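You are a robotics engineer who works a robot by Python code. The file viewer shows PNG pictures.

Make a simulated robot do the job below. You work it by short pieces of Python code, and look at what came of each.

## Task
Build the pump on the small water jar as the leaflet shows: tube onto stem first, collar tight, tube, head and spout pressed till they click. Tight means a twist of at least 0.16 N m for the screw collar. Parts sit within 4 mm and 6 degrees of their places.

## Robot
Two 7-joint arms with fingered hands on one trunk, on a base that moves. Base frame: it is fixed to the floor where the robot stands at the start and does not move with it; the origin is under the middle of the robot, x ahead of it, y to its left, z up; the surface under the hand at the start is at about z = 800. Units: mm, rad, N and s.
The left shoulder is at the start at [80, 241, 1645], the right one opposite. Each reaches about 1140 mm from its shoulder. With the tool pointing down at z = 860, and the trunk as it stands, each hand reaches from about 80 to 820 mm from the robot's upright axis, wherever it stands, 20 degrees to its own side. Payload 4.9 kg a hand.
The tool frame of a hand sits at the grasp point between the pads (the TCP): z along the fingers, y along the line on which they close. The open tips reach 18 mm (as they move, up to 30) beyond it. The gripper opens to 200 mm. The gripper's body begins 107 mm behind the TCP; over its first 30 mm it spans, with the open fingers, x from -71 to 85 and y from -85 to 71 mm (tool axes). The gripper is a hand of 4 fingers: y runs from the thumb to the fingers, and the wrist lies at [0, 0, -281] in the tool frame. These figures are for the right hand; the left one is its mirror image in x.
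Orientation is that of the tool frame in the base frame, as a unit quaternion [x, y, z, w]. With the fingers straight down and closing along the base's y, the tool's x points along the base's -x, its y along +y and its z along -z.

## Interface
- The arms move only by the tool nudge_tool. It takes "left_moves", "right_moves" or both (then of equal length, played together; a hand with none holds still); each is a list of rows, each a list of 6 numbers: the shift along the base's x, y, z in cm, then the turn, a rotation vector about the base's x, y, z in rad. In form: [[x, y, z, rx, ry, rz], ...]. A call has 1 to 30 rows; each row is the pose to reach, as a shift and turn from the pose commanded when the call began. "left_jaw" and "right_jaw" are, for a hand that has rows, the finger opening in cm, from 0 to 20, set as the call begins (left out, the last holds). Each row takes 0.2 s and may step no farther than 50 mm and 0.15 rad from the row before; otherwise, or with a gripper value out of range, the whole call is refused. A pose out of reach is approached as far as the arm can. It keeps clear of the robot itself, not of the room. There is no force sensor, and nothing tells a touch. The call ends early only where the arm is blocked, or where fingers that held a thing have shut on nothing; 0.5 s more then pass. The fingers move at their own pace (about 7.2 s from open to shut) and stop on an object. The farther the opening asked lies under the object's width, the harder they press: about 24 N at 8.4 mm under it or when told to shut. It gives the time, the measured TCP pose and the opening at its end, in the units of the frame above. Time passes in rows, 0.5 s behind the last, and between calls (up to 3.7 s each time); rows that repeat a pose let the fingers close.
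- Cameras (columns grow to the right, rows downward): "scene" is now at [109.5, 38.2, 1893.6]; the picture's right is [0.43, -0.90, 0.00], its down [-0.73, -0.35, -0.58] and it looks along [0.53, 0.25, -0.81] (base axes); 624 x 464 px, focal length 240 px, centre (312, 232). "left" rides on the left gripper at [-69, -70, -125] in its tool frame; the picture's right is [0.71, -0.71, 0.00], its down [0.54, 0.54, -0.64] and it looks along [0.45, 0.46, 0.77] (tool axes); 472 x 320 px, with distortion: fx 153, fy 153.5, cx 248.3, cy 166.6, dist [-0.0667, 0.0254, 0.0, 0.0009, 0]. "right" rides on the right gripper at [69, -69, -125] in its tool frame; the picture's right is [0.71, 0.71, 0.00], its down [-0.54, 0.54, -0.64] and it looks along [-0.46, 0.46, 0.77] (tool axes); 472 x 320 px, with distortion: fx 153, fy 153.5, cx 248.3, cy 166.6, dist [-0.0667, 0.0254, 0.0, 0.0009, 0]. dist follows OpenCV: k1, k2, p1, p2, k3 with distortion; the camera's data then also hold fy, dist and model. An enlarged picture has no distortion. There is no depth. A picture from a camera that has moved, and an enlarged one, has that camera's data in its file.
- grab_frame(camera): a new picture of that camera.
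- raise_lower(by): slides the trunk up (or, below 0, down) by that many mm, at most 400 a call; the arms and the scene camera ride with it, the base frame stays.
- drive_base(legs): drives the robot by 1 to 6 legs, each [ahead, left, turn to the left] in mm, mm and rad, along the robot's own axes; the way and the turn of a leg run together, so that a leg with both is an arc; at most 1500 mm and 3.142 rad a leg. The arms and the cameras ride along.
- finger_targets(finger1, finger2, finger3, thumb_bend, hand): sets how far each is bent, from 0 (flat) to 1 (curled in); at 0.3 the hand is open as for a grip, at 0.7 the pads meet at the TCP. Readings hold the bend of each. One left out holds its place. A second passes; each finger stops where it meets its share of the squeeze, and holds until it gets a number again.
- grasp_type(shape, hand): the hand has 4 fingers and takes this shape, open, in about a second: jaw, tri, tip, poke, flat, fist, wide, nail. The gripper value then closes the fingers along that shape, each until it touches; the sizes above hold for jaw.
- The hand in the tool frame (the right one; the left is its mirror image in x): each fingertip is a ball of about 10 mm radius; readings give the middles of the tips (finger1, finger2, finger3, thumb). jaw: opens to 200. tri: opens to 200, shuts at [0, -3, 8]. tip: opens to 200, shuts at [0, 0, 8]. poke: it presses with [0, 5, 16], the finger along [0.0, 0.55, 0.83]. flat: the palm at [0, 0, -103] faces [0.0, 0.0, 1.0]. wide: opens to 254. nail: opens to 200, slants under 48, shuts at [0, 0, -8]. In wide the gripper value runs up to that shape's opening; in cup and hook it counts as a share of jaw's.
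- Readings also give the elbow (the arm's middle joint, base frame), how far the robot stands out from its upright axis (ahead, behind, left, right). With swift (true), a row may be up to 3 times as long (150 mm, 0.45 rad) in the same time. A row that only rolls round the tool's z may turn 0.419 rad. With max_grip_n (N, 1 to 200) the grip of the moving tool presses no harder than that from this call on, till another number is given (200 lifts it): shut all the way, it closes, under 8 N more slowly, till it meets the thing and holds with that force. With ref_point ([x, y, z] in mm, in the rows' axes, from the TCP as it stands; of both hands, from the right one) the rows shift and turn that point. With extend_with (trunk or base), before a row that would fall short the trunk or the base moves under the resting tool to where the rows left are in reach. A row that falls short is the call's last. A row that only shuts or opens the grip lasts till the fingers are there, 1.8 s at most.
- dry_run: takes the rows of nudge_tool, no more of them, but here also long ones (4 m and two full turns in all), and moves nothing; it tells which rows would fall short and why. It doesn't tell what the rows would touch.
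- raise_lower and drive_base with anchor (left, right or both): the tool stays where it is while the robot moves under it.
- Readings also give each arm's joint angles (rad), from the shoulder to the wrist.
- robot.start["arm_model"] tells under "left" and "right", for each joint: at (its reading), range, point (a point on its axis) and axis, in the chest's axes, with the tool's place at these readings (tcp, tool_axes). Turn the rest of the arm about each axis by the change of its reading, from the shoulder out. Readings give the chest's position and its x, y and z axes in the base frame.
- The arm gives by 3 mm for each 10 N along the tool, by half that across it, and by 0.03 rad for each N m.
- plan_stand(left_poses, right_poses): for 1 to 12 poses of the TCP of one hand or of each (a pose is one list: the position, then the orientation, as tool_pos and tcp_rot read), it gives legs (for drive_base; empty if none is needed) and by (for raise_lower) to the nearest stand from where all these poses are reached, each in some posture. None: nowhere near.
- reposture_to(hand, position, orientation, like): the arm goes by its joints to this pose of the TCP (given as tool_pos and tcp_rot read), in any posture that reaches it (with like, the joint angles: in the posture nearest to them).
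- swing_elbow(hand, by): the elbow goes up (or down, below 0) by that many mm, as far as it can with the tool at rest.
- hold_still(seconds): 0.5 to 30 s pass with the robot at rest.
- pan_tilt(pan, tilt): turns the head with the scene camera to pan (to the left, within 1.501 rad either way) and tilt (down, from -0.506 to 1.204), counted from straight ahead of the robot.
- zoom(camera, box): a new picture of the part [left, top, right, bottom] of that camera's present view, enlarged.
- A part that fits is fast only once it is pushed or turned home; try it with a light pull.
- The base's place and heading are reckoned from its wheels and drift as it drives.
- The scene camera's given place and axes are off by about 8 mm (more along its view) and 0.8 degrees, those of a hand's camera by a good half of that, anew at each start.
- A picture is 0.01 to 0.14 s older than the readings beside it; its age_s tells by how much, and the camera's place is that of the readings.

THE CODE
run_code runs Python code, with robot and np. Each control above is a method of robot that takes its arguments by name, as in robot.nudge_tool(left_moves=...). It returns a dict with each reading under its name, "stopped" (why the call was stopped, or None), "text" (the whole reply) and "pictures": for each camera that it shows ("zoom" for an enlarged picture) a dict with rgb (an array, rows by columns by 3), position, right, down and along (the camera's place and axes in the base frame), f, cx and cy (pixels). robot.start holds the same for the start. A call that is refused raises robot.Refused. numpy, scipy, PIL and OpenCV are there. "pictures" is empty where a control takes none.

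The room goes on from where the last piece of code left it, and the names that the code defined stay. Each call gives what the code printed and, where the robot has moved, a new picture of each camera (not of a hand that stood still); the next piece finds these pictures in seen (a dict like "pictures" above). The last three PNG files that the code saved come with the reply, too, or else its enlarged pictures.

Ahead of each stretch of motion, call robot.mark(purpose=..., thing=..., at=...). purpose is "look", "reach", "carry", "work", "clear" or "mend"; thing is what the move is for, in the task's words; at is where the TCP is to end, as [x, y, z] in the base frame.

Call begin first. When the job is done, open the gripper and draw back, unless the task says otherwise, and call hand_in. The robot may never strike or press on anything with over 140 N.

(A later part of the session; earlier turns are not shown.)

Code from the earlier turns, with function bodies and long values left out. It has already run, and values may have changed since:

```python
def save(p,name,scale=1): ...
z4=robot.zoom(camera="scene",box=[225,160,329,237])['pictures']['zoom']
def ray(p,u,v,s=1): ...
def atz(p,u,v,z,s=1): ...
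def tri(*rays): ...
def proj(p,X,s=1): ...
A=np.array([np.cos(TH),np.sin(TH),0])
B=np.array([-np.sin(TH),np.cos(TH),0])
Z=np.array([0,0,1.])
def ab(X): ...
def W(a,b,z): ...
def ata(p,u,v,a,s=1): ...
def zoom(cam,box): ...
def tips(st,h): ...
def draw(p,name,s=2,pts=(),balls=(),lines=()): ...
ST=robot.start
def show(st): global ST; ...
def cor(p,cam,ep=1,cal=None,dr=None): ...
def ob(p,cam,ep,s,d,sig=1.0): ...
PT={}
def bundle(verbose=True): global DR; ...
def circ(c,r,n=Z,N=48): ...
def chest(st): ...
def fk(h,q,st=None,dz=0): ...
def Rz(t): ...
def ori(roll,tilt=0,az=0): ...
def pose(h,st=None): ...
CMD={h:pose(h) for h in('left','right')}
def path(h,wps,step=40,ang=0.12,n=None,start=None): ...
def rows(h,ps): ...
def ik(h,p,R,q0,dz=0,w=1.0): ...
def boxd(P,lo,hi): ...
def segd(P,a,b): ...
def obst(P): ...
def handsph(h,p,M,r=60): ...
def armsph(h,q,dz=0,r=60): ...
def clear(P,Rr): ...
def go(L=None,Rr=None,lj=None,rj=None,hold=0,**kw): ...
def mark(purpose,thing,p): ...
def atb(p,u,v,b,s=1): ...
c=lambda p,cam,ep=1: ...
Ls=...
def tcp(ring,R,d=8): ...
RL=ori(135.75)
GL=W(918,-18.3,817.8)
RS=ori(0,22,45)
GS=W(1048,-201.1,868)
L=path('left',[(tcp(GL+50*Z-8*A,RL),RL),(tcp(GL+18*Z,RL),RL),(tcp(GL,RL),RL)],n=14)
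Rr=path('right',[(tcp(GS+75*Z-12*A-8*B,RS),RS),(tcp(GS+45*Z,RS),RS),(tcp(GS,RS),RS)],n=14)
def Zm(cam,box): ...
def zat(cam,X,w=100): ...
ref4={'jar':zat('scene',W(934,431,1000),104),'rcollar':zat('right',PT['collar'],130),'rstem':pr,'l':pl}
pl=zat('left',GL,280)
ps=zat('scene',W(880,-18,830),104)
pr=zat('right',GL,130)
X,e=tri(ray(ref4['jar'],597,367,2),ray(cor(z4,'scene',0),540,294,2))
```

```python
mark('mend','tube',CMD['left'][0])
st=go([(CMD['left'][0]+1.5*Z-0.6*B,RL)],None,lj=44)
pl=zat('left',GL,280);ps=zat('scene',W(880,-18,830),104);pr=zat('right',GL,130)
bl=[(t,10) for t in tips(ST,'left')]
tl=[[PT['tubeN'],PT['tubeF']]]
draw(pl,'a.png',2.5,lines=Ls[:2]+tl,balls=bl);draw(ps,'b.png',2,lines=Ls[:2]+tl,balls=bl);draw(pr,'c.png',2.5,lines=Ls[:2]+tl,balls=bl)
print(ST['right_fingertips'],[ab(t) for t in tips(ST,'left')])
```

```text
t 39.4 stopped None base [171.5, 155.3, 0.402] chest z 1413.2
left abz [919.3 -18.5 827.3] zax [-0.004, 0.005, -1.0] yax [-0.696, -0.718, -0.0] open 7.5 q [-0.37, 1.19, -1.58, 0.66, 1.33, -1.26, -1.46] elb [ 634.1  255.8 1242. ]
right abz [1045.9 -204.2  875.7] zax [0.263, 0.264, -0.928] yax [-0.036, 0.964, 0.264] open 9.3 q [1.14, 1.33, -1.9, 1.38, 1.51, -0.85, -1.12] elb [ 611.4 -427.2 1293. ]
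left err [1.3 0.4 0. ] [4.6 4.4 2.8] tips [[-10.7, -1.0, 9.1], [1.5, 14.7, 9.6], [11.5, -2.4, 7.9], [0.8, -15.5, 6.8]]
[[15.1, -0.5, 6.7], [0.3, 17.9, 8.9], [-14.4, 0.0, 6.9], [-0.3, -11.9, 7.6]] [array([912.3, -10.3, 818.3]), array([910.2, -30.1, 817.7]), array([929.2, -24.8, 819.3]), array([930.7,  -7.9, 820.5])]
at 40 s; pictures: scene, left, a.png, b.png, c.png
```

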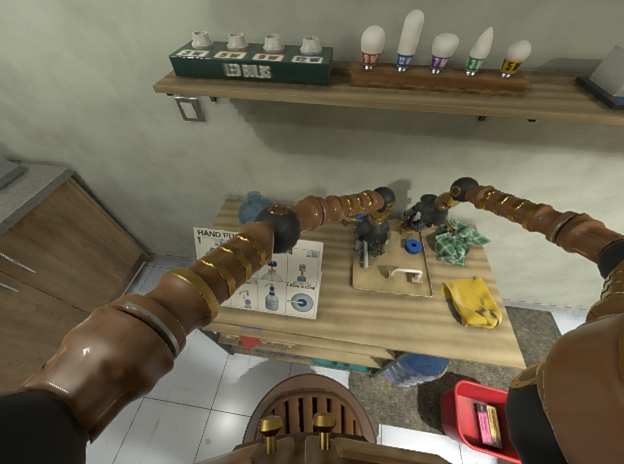

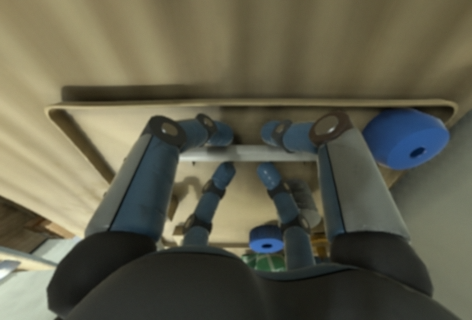

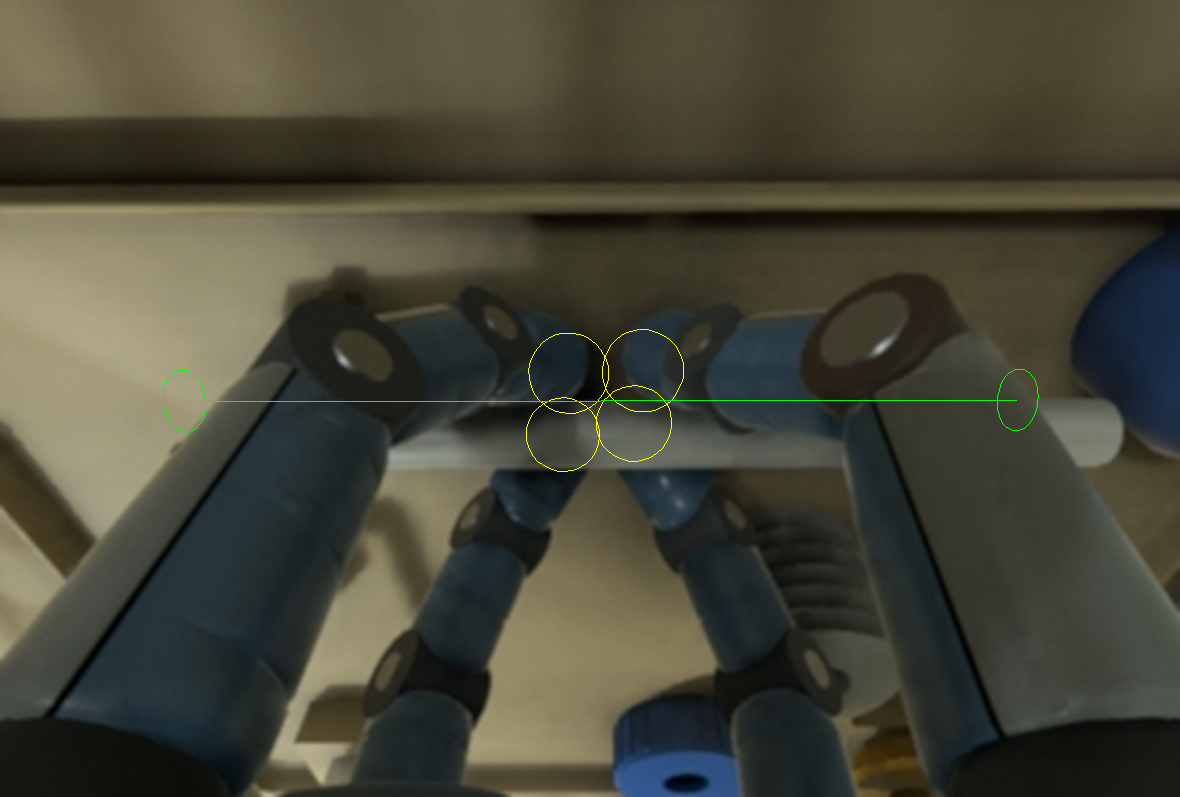

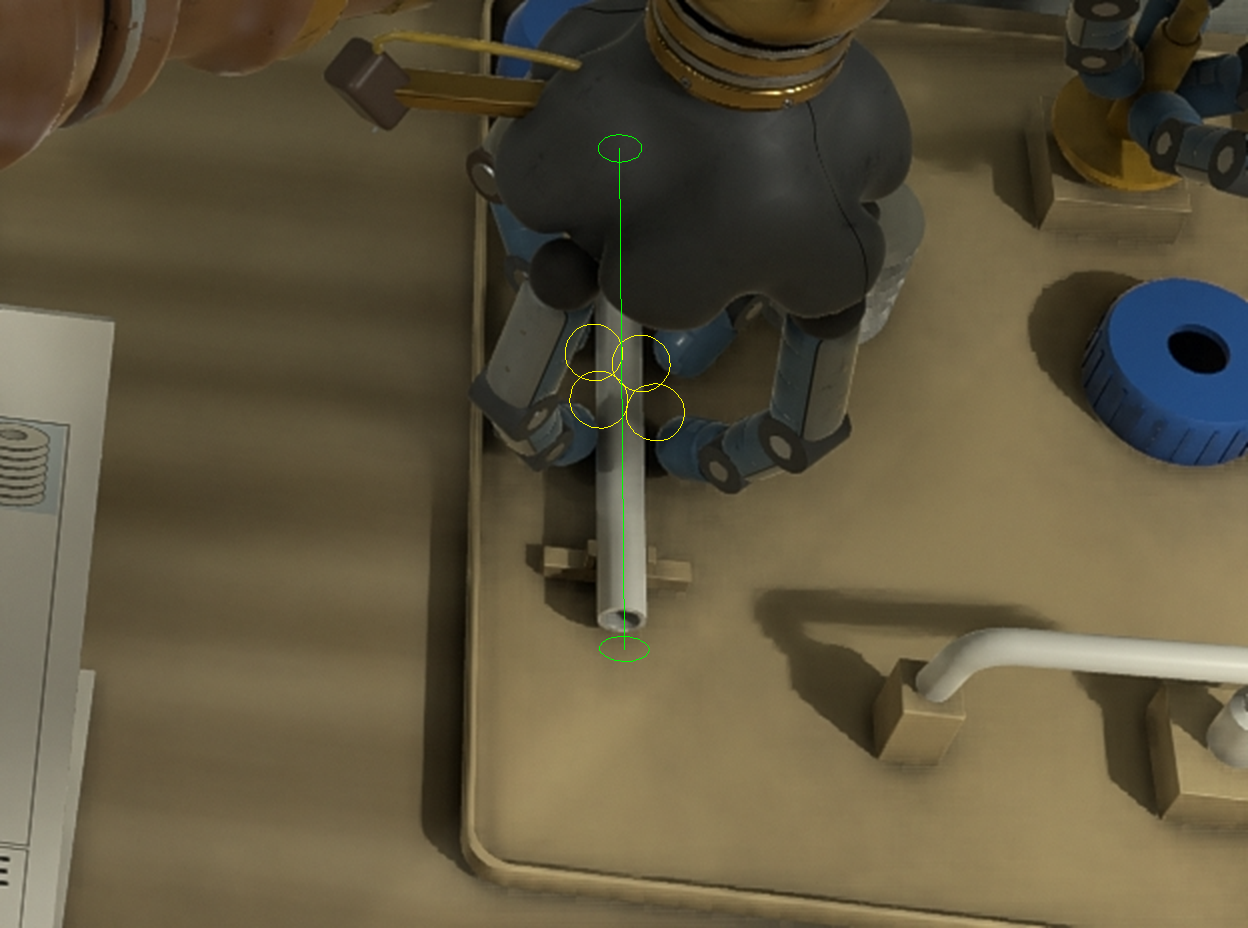

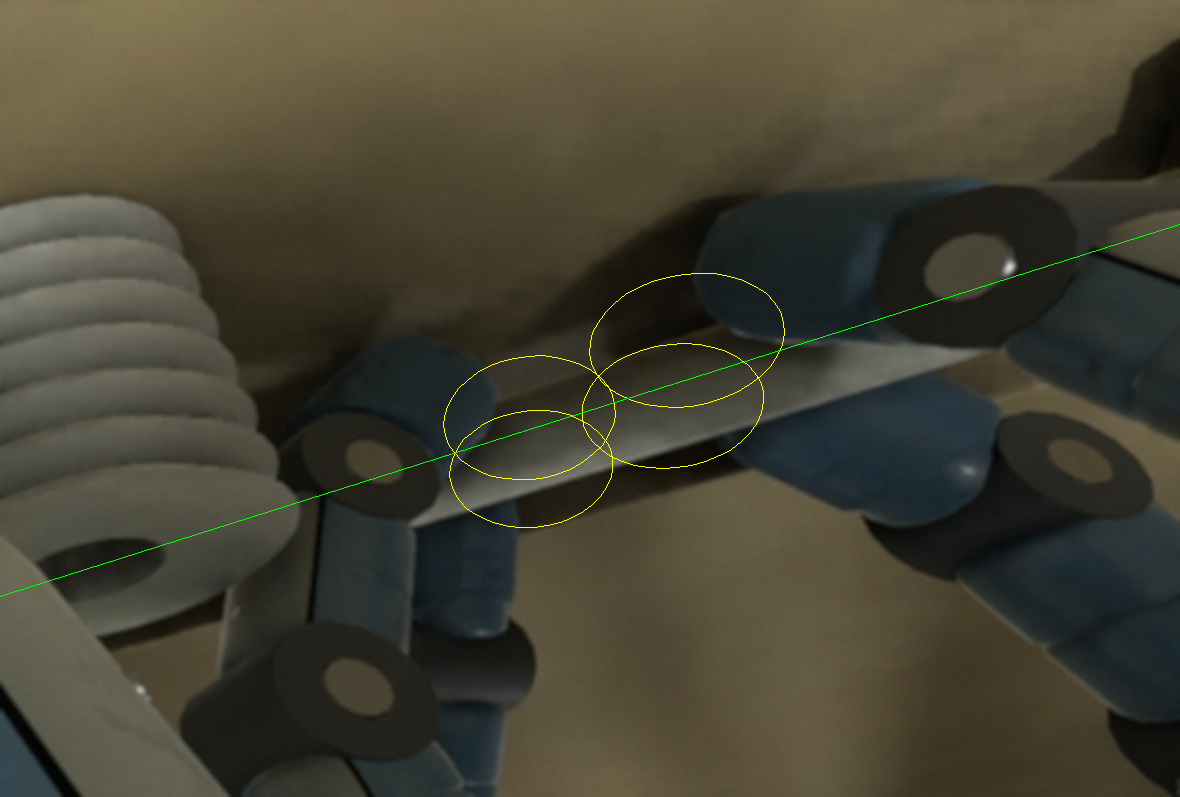

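```python
g=robot.grab_frame(camera='left');print(g.keys())
def state():
    g=robot.grab_frame(camera='left')
    return g if 'left_tool_pos' in g else None
s=state()
if s: show(s);print(ST['left_fingertips'])
pL,RLm=pose('left')
T=[pL+RLm.apply([x*32,y*32,8]) for x,y in((-1,0),(0,1),(1,0),(0,-1))]
bl=[(t,10) for t in T];print([ab(t) for t in T])
pl=zat('left',GL,130);ps=zat('scene',W(900,-18,830),104);pr=zat('right',GL,130)
n0,f0=PT['tubeN'],PT['tubeF'];d=f0-n0
tl=[circ(n0+d*t,8,d) for t in(0.05,0.3,0.5,0.7)]
draw(pl,'a.png',2.5,lines=tl,balls=bl);draw(pr,'c.png',2.5,lines=tl,balls=bl)
pr2=zat('right',GS,160);draw(pr2,'b.png',2.5,lines=Ls[2:6])
```

```text
dict_keys(['stopped', 'text', 'taken', 'pictures'])
[array([896.3,   3.8, 819.5]), array([897. , -41.5, 819.3]), array([942.3, -40.7, 819.1]), array([941.6,   4.5, 819.3])]
at 40 s; pictures: a.png, c.png, b.png
```

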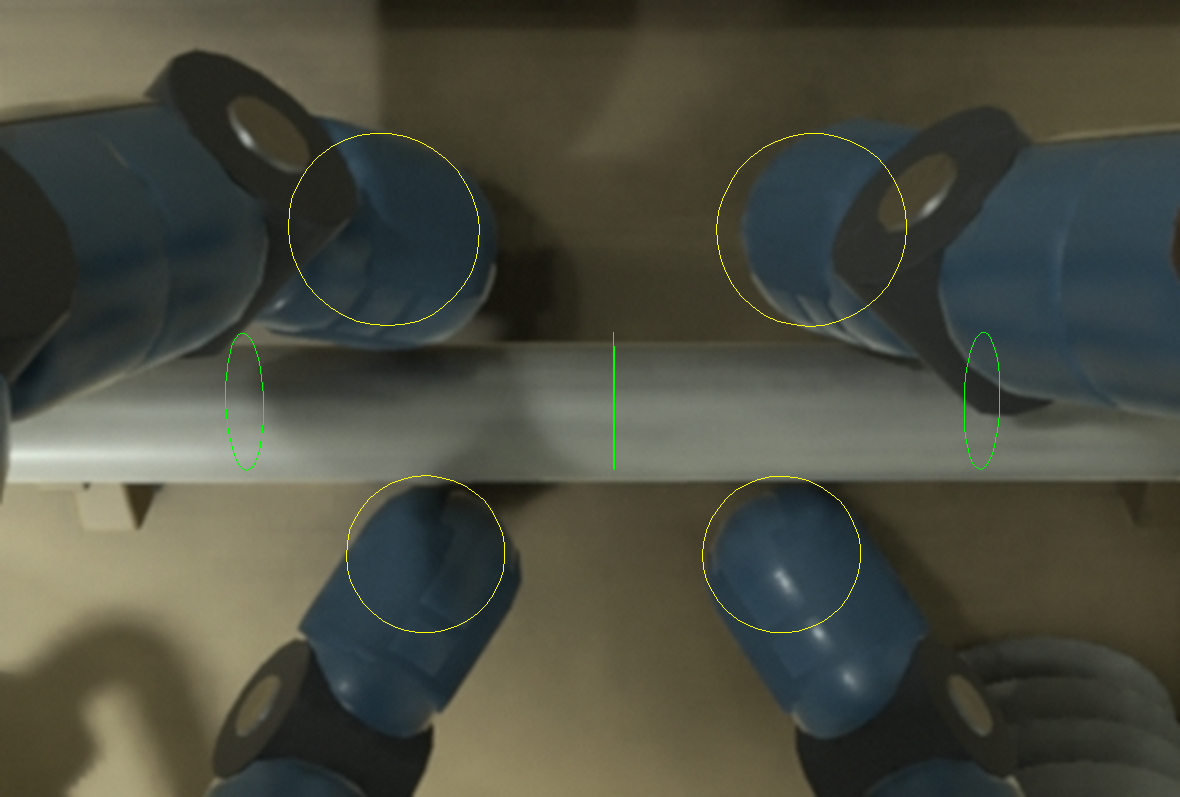

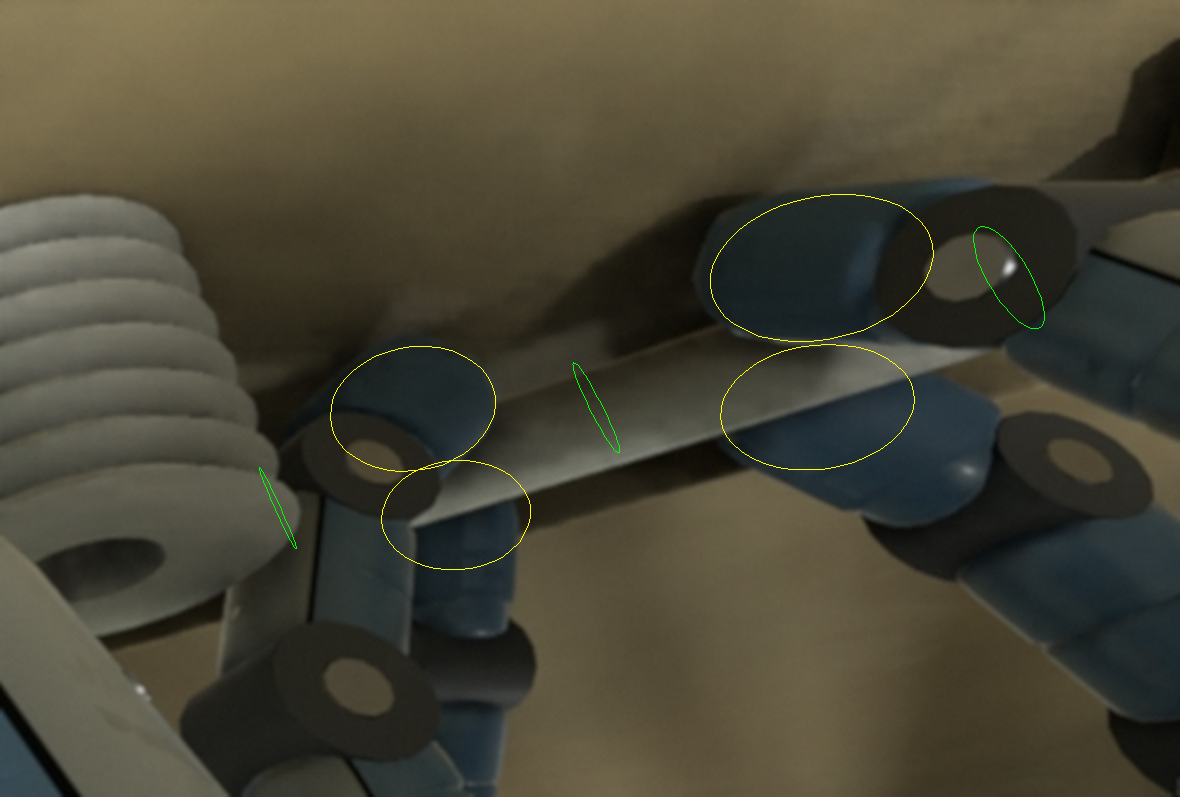

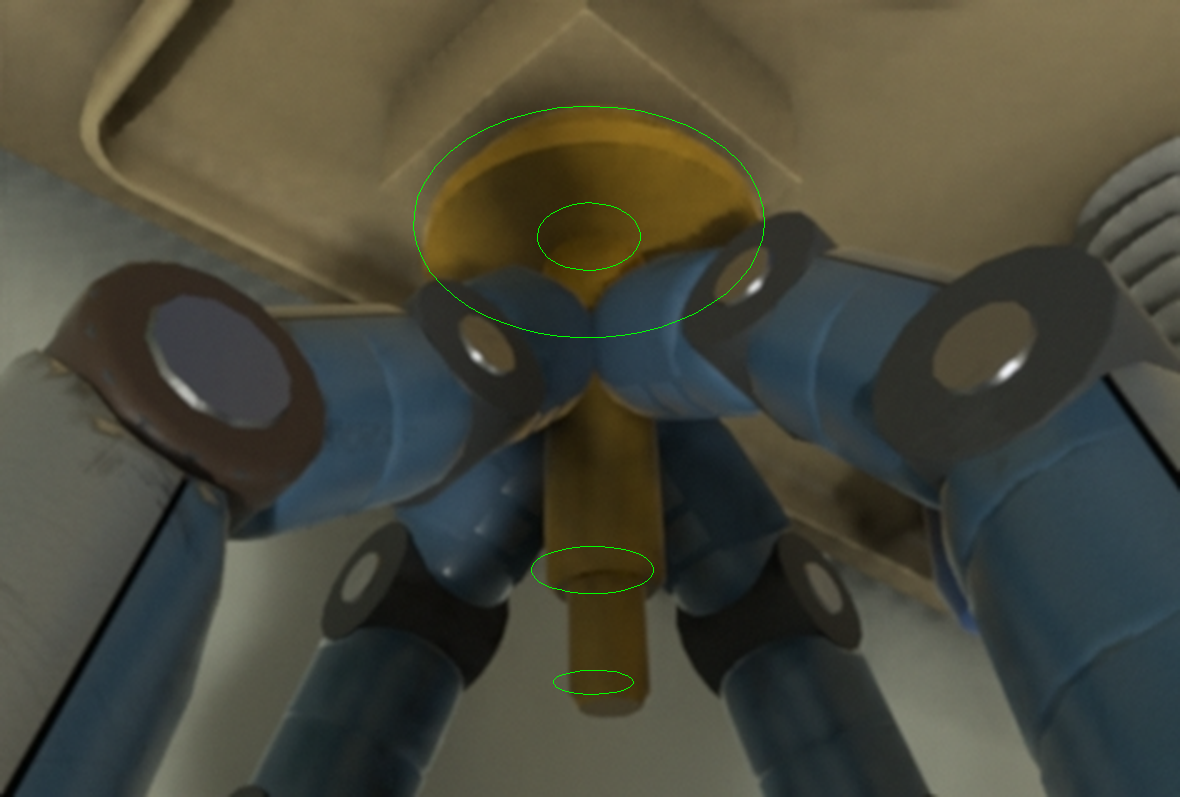

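```python
mark('mend','tube',CMD['left'][0]+1*Z)
st=go([(CMD['left'][0]+0.8*Z,RL)],None,lj=20,max_grip_n=7,hold=9)
bl=[(t,10) for t in tips(ST,'left')]
pl=zat('left',GL,130);ps=zat('scene',W(900,-18,830),104);pr=zat('right',GL,130)
draw(pl,'a.png',2,lines=tl,balls=bl);draw(pr,'c.png',2,lines=tl,balls=bl);draw(ps,'b.png',1.5,lines=tl)
```

```text
t 42.5 stopped None base [171.5, 155.3, 0.402] chest z 1413.2
left abz [918.1 -19.2 829.8] zax [-0.004, 0.005, -1.0] yax [-0.696, -0.718, -0.0] open 28.2 q [-0.37, 1.19, -1.58, 0.67, 1.33, -1.27, -1.46] elb [ 631.7  258.3 1247.5]
right abz [1045.9 -204.1  875.8] zax [0.263, 0.264, -0.928] yax [-0.036, 0.964, 0.264] open 9.3 q [1.14, 1.33, -1.9, 1.38, 1.51, -0.85, -1.12] elb [ 611.9 -428.5 1293. ]
left err [ 0.1 -0.3  1.7] [4.6 4.4 2.8] tips [[-21.9, -0.9, 6.7], [0.7, 20.1, 6.7], [20.8, 0.0, 6.3], [0.3, -22.9, 7.6]]
at 43 s; pictures: scene, left, a.png, c.png, b.png
```

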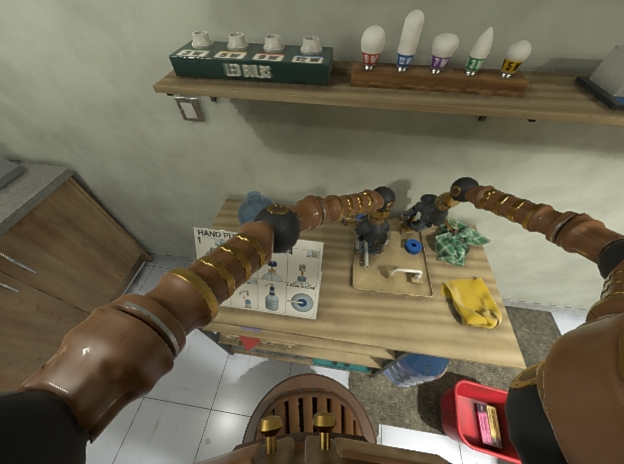

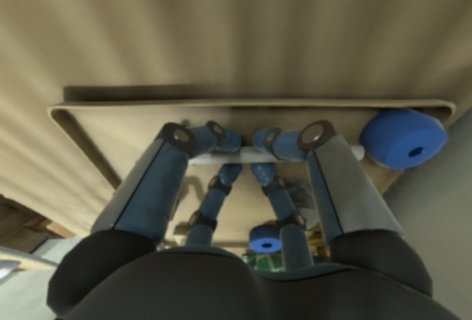

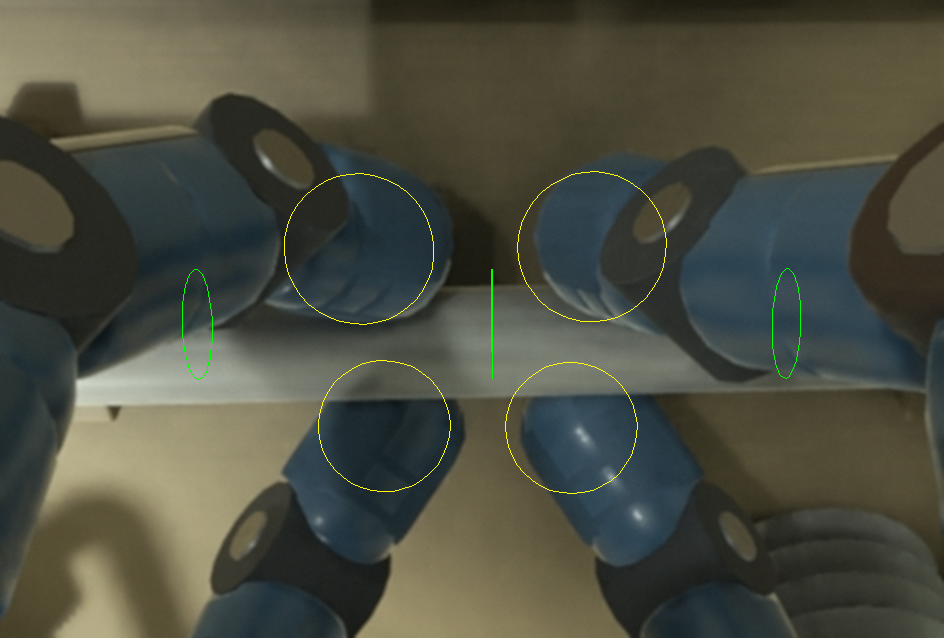

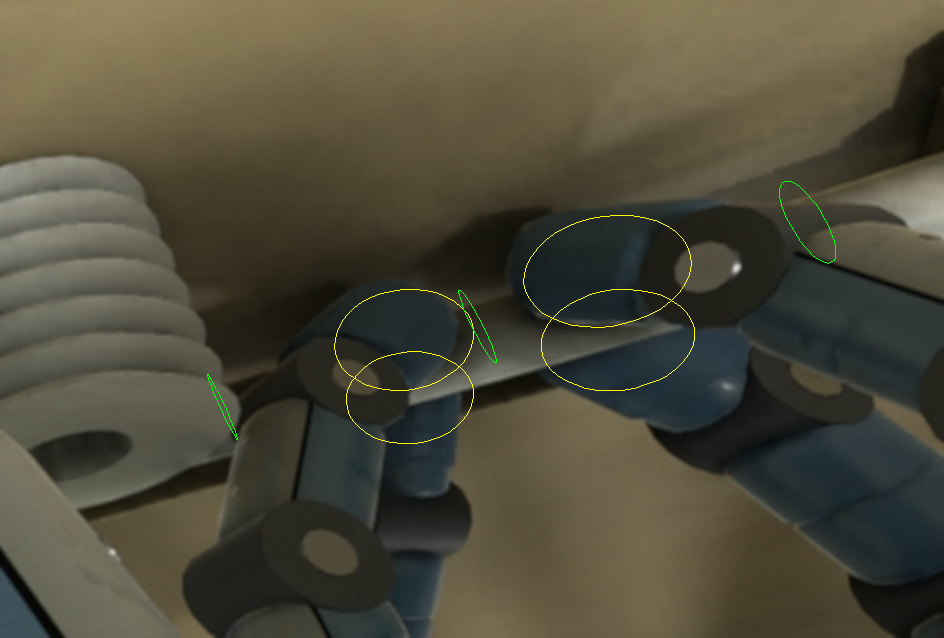

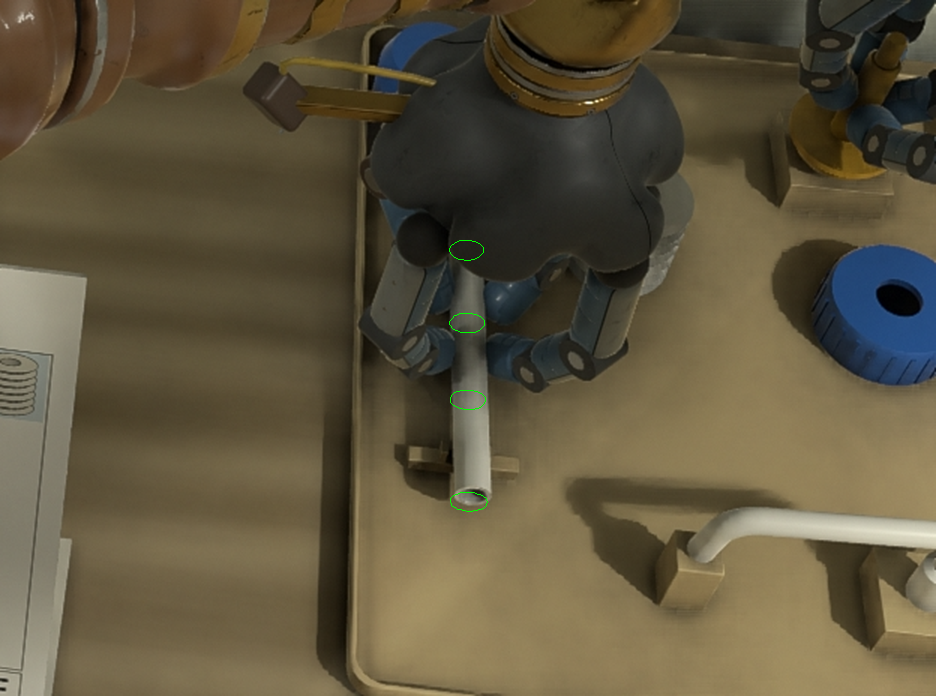

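```python
mark('carry','tube and stem',W(790,-15,900))
L=path('left',[(CMD['left'][0]+50*Z-4*A,RL)],n=7);Rr=path('right',[(CMD['right'][0]+60*Z,RS)],n=7)
st=go(L,Rr)
pl=zat('left',pose('left')[0],280);ps=zat('scene',W(950,-100,880),120);pr=zat('right',pose('right')[0]-20*Z,160)
draw(pl,'a.png',2.5);draw(pr,'c.png',2.5,lines=[l+60*Z for l in Ls[2:6]]);draw(ps,'b.png',2)
```

```text
t 44.5 stopped None base [171.5, 155.3, 0.402] chest z 1414.4
left abz [914.8 -18.3 881. ] zax [-0.004, 0.005, -1.0] yax [-0.696, -0.718, -0.0] open 27.8 q [-0.29, 1.25, -1.61, 0.85, 1.34, -1.33, -1.37] elb [ 648.9  288.5 1272.4]
right abz [1043.8 -203.3  935.3] zax [0.263, 0.266, -0.927] yax [-0.036, 0.963, 0.266] open 8.8 q [1.18, 1.4, -1.86, 1.47, 1.53, -0.9, -1.08] elb [ 608.6 -441.7 1328.3]
left err [0.8 0.6 2.9] [4.6 4.4 2.8] tips [[-21.9, -0.9, 6.7], [-1.4, 20.2, 7.3], [20.5, -0.3, 7.3], [0.3, -22.9, 7.6]]
right err [-2.1 -0.1 -0.1] [0.6 1.5 0.2] tips [[15.1, -0.5, 6.7], [0.3, 17.9, 8.9], [-13.5, 0.4, 7.5], [-0.3, -11.9, 7.6]]
at 44 s; pictures: scene, right, left, a.png, c.png, b.png
```

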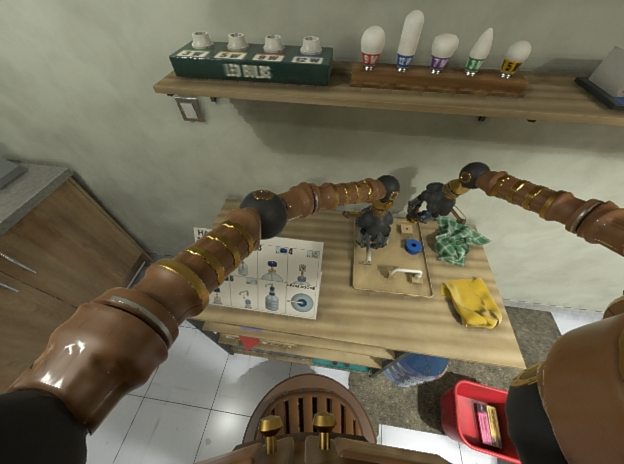

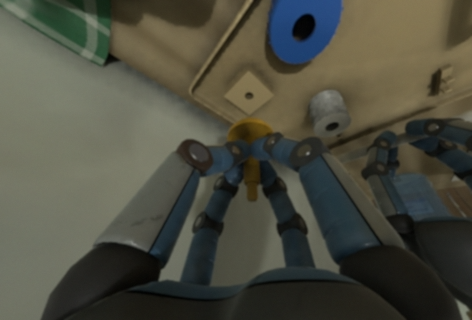

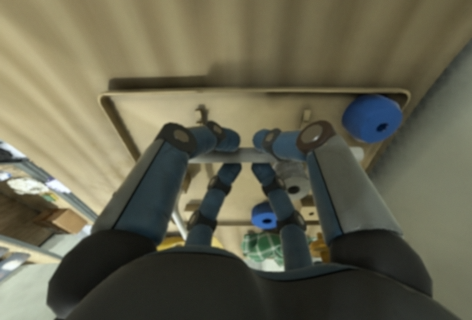

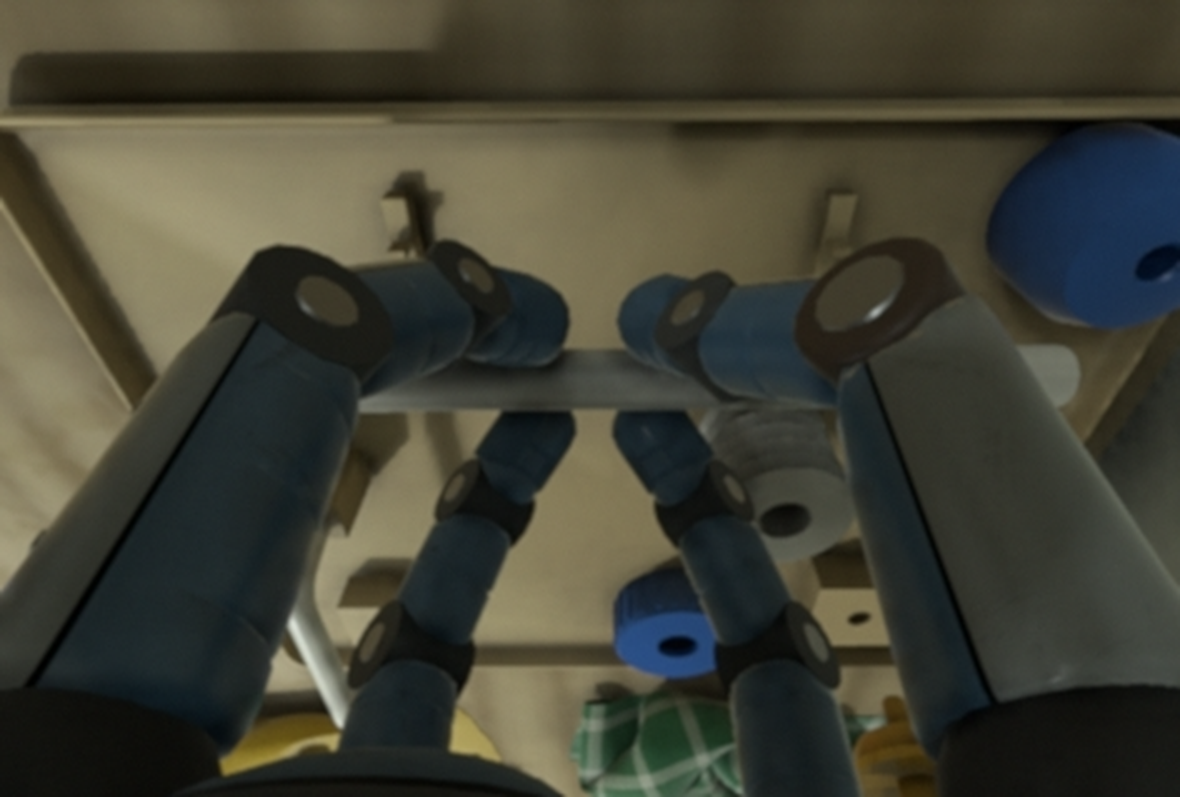

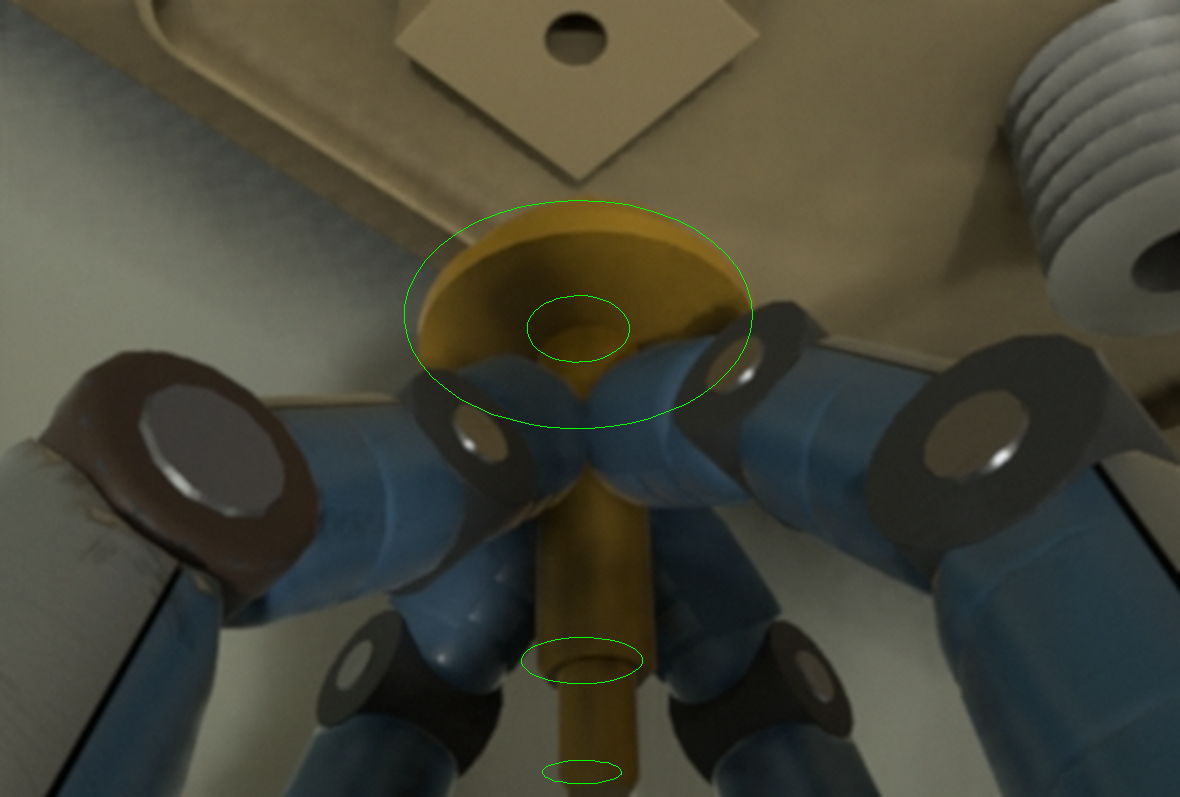

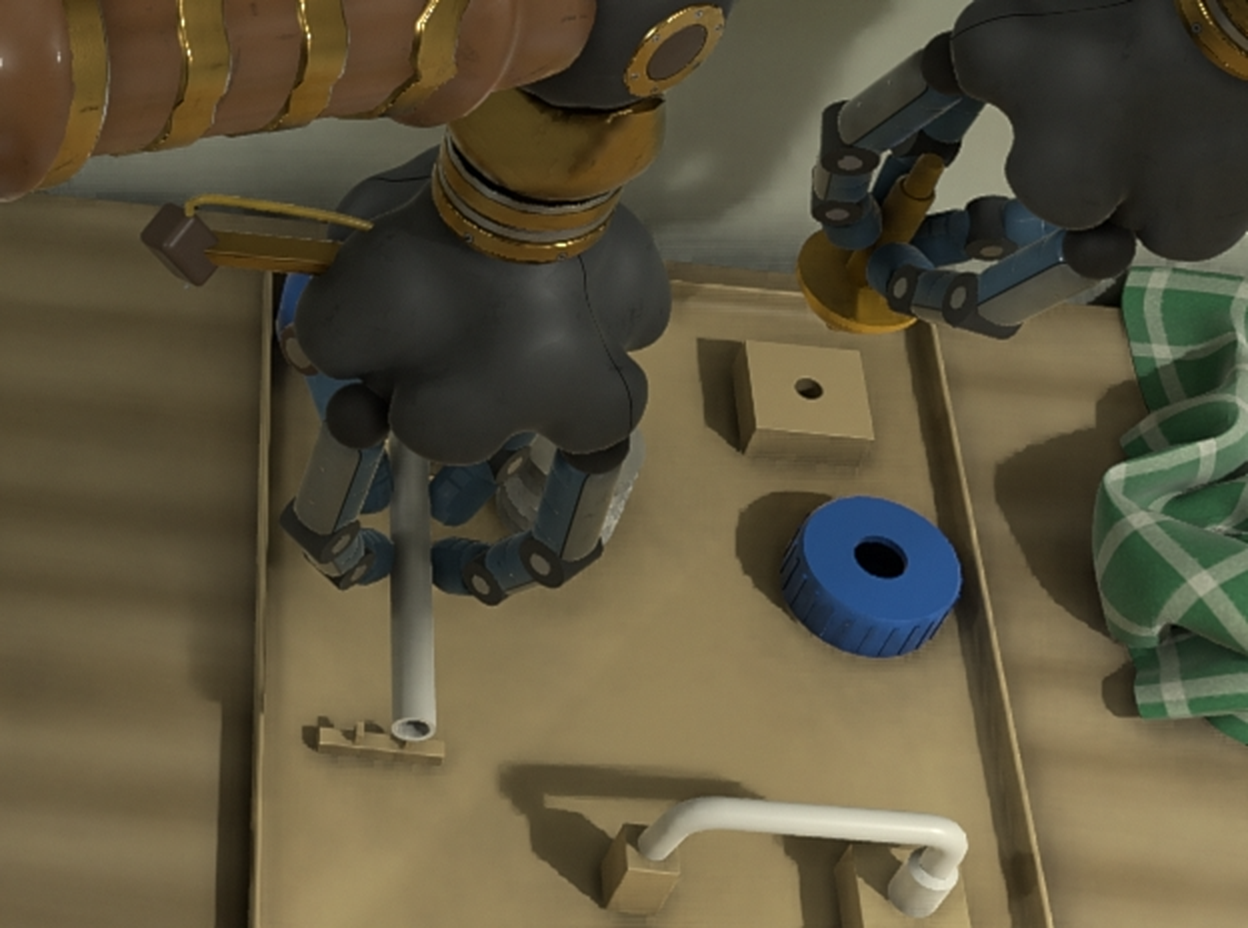

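```python
RLu=ori(135.75,90,0); GLu=W(792,-22,907)
L=path('left',[(tcp(W(860,-20,912),ori(135.75,40,0)),ori(135.75,40,0)),(tcp(GLu,RLu),RLu)],n=20)
Rr=path('right',[(tcp(W(940,-190,1060),RS),RS),(tcp(W(830,-90,1125),RS),RS),(tcp(W(792,-22,1120),RS),RS)],n=20)
def sim(h,ps,r=25,every=4):
    q=np.array(ST[h+'_joint angles'])
    for i,(p,R) in enumerate(ps):
        q,e=ik(h,p,R,q)
        if i%every==every-1 or i==len(ps)-1: print(i,np.round(q,2).tolist(),round(e,1),ab(fk(h,q)[2][3]),clear(*armsph(h,q,r=r)))
sim('left',L);sim('right',Rr)
for a_,b_ in list(zip(L,Rr))[::3]+[(L[-1],Rr[-1])]:
    P1,r1=handsph('left',a_[0],a_[1].as_matrix(),24);P2,r2=handsph('right',b_[0],b_[1].as_matrix(),16)
    print(int((np.linalg.norm(P1[:,None]-P2[None],axis=2)-r1[:,None]-r2[None]).min()),end=' ')
print(robot.dry_run(left_moves=rows('left',L),right_moves=rows('right',Rr))['text'][:200])
mark('carry','tube and stem',L[-1][0])
st=go(L[:13],Rr[:13]);print(clear(*armsph('left',ST['left_joint angles'],r=25)))
if st['stopped'] is None and clear(*armsph('left',ST['left_joint angles'],r=25))['leaf']>40 and ab(ST['left_elbow'])[2]>1130:
    st=go(L[13:],Rr[13:]);print(clear(*armsph('left',ST['left_joint angles'],r=25)))
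```

```text
3 [-0.12, 1.27, -1.74, 1.34, 0.99, -1.27, -0.94] 0.0 [ 660.6  356.6 1276.5] {'shelf': 191, 'wall': 207, 'table': 88, 'leaf': 98, 'jar': 263}
7 [-0.08, 1.27, -1.87, 1.61, 0.6, -1.35, -0.6] 0.0 [ 658.3  373.8 1270.2] {'shelf': 205, 'wall': 244, 'table': 91, 'leaf': 59, 'jar': 276}
11 [-0.12, 1.23, -2.01, 1.7, 0.23, -1.52, -0.36] 0.0 [ 649.8  358.2 1246.9] {'shelf': 224, 'wall': 279, 'table': 82, 'leaf': 46, 'jar': 267}
15 [-0.21, 1.16, -2.16, 1.66, -0.07, -1.72, -0.18] 0.0 [ 634.   322.  1216.1] {'shelf': 254, 'wall': 315, 'table': 69, 'leaf': 47, 'jar': 266}
19 [-0.35, 1.07, -2.27, 1.48, -0.29, -1.91, -0.07] 0.0 [ 604.3  276.3 1177. ] {'shelf': 302, 'wall': 350, 'table': 35, 'leaf': 48, 'jar': 280}
3 [1.27, 1.51, -1.83, 1.7, 1.53, -0.95, -0.95] 0.0 [ 576.9 -482.8 1371.8] {'shelf': 69, 'wall': 81, 'table': 190, 'leaf': 370, 'jar': 500}
7 [1.37, 1.59, -1.78, 1.9, 1.54, -0.98, -0.85] 0.0 [ 540.5 -506.8 1411.1] {'shelf': 33, 'wall': 134, 'table': 246, 'leaf': 337, 'jar': 503}
11 [1.43, 1.66, -1.74, 2.11, 1.52, -1.0, -0.68] 0.0 [ 518.  -516.8 1444.7] {'shelf': 45, 'wall': 192, 'table': 290, 'leaf': 291, 'jar': 485}
15 [1.4, 1.71, -1.7, 2.29, 1.46, -1.03, -0.44] 0.0 [ 529.3 -509.2 1465.6] {'shelf': 94, 'wall': 246, 'table': 314, 'leaf': 225, 'jar': 442}
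19 [1.27, 1.7, -1.7, 2.41, 1.33, -1.07, -0.17] 0.0 [ 576.6 -482.3 1461.3] {'shelf': 132, 'wall': 286, 'table': 309, 'leaf': 151, 'jar': 388}
102 110 123 129 127 135 149 154 every row is in reach
left fingertips at the last pose, as now bent (base frame): [[776.0, 151.0, 893.0], [783.0, 120.0, 893.0], [782.0, 121.0, 923.0], [777.0, 151.0, 924.0]]
right fingertips at the l
t 48.4 stopped None base [171.5, 155.3, 0.402] chest z 1413.6
left abz [827.9 -22.1 918. ] zax [0.854, -0.003, -0.521] yax [-0.366, -0.714, -0.596] open 29.1 q [-0.17, 1.24, -2.07, 1.7, 0.17, -1.57, -0.27] elb [ 650.2  348.1 1252.3]
right abz [ 870.3 -144.7 1118.6] zax [0.263, 0.266, -0.927] yax [-0.036, 0.963, 0.266] open 8.9 q [1.44, 1.69, -1.73, 2.17, 1.52, -1.0, -0.63] elb [ 509.6 -510.6 1458.3]
left err [-0.4 -1.5  0.4] [ 0.6 -1.8 -4.1] tips [[-22.3, 0.4, 6.9], [0.0, 20.9, 8.4], [20.5, -0.3, 7.3], [-0.4, -22.5, 6.9]]
right err [ 0.2 -1.3  1.3] [0.6 1.5 0.2] tips [[14.7, 0.9, 6.8], [0.3, 17.9, 8.9], [-13.5, 0.4, 7.5], [-0.3, -11.9, 7.6]]
{'shelf': 222, 'wall': 292, 'table': 82, 'leaf': 50, 'jar': 273}
t 50.3 stopped None base [171.5, 155.3, 0.402] chest z 1413.9
left abz [784.8 -21.5 906. ] zax [1.0, 0.001, -0.004] yax [-0.003, -0.718, -0.696] open 29.4 q [-0.32, 1.03, -2.22, 1.48, -0.36, -1.9, -0.13] elb [ 595.9  292.9 1165.9]
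right abz [ 789.   -25.2 1127.7] zax [0.263, 0.262, -0.929] yax [-0.034, 0.964, 0.262] open 9.2 q [1.3, 1.72, -1.71, 2.42, 1.34, -1.05, -0.17] elb [ 569.4 -476.9 1474. ]
left err [ 0.8  0.5 -1. ] [-2.4  4.4  0.5] tips [[-22.3, 0.4, 6.9], [0.1, 21.5, 6.8], [20.5, -0.3, 7.3], [-0.4, -22.5, 6.9]]
right err [-0.9 -1.   0.3] [-3.   2.2 -2.2] tips [[14.7, 0.9, 6.8], [0.3, 17.9, 8.9], [-14.1, 0.0, 6.7], [-0.3, -11.9, 7.6]]
{'shelf': 318, 'wall': 356, 'table': 36, 'leaf': 51, 'jar': 275}
at 50 s; pictures: scene, right, left
```

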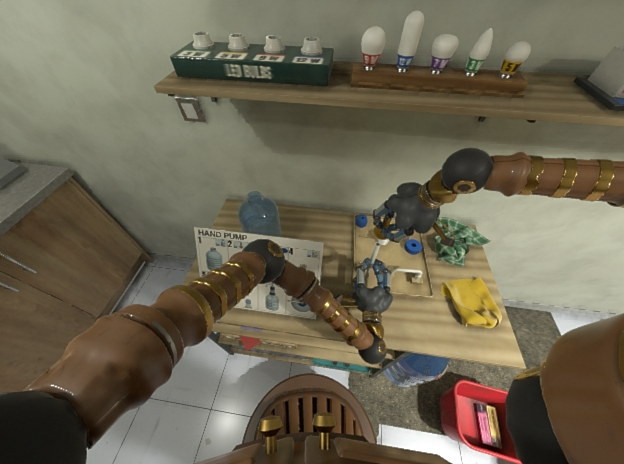

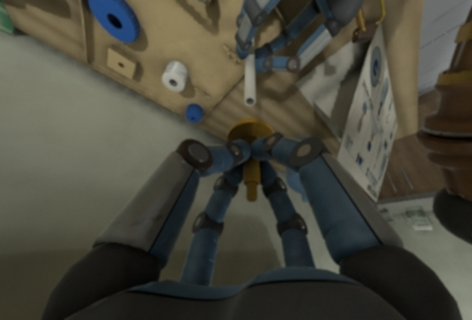

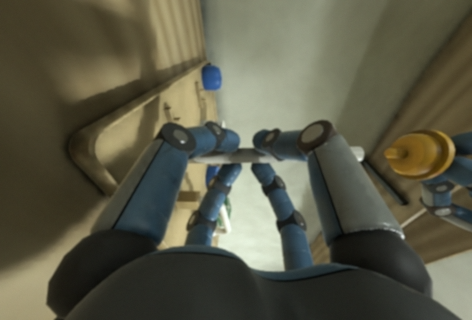

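```python
TT=W(792,-22,1035)
pl=zat('left',TT+30*Z,130);ps=zat('scene',TT,104);pr=zat('right',TT+45*Z,200)
ref5={'jar':zat('scene',W(940,435,1000),104),'l':pl,'s':ps,'r':pr,'rtray':zat('right',W(1000,-120,830),170)};ST5=ST
draw(pl,'a.png',3);draw(ps,'b.png',2);draw(pr,'c.png',3)
```

```text
at 50 s; pictures: a.png, b.png, c.png
```

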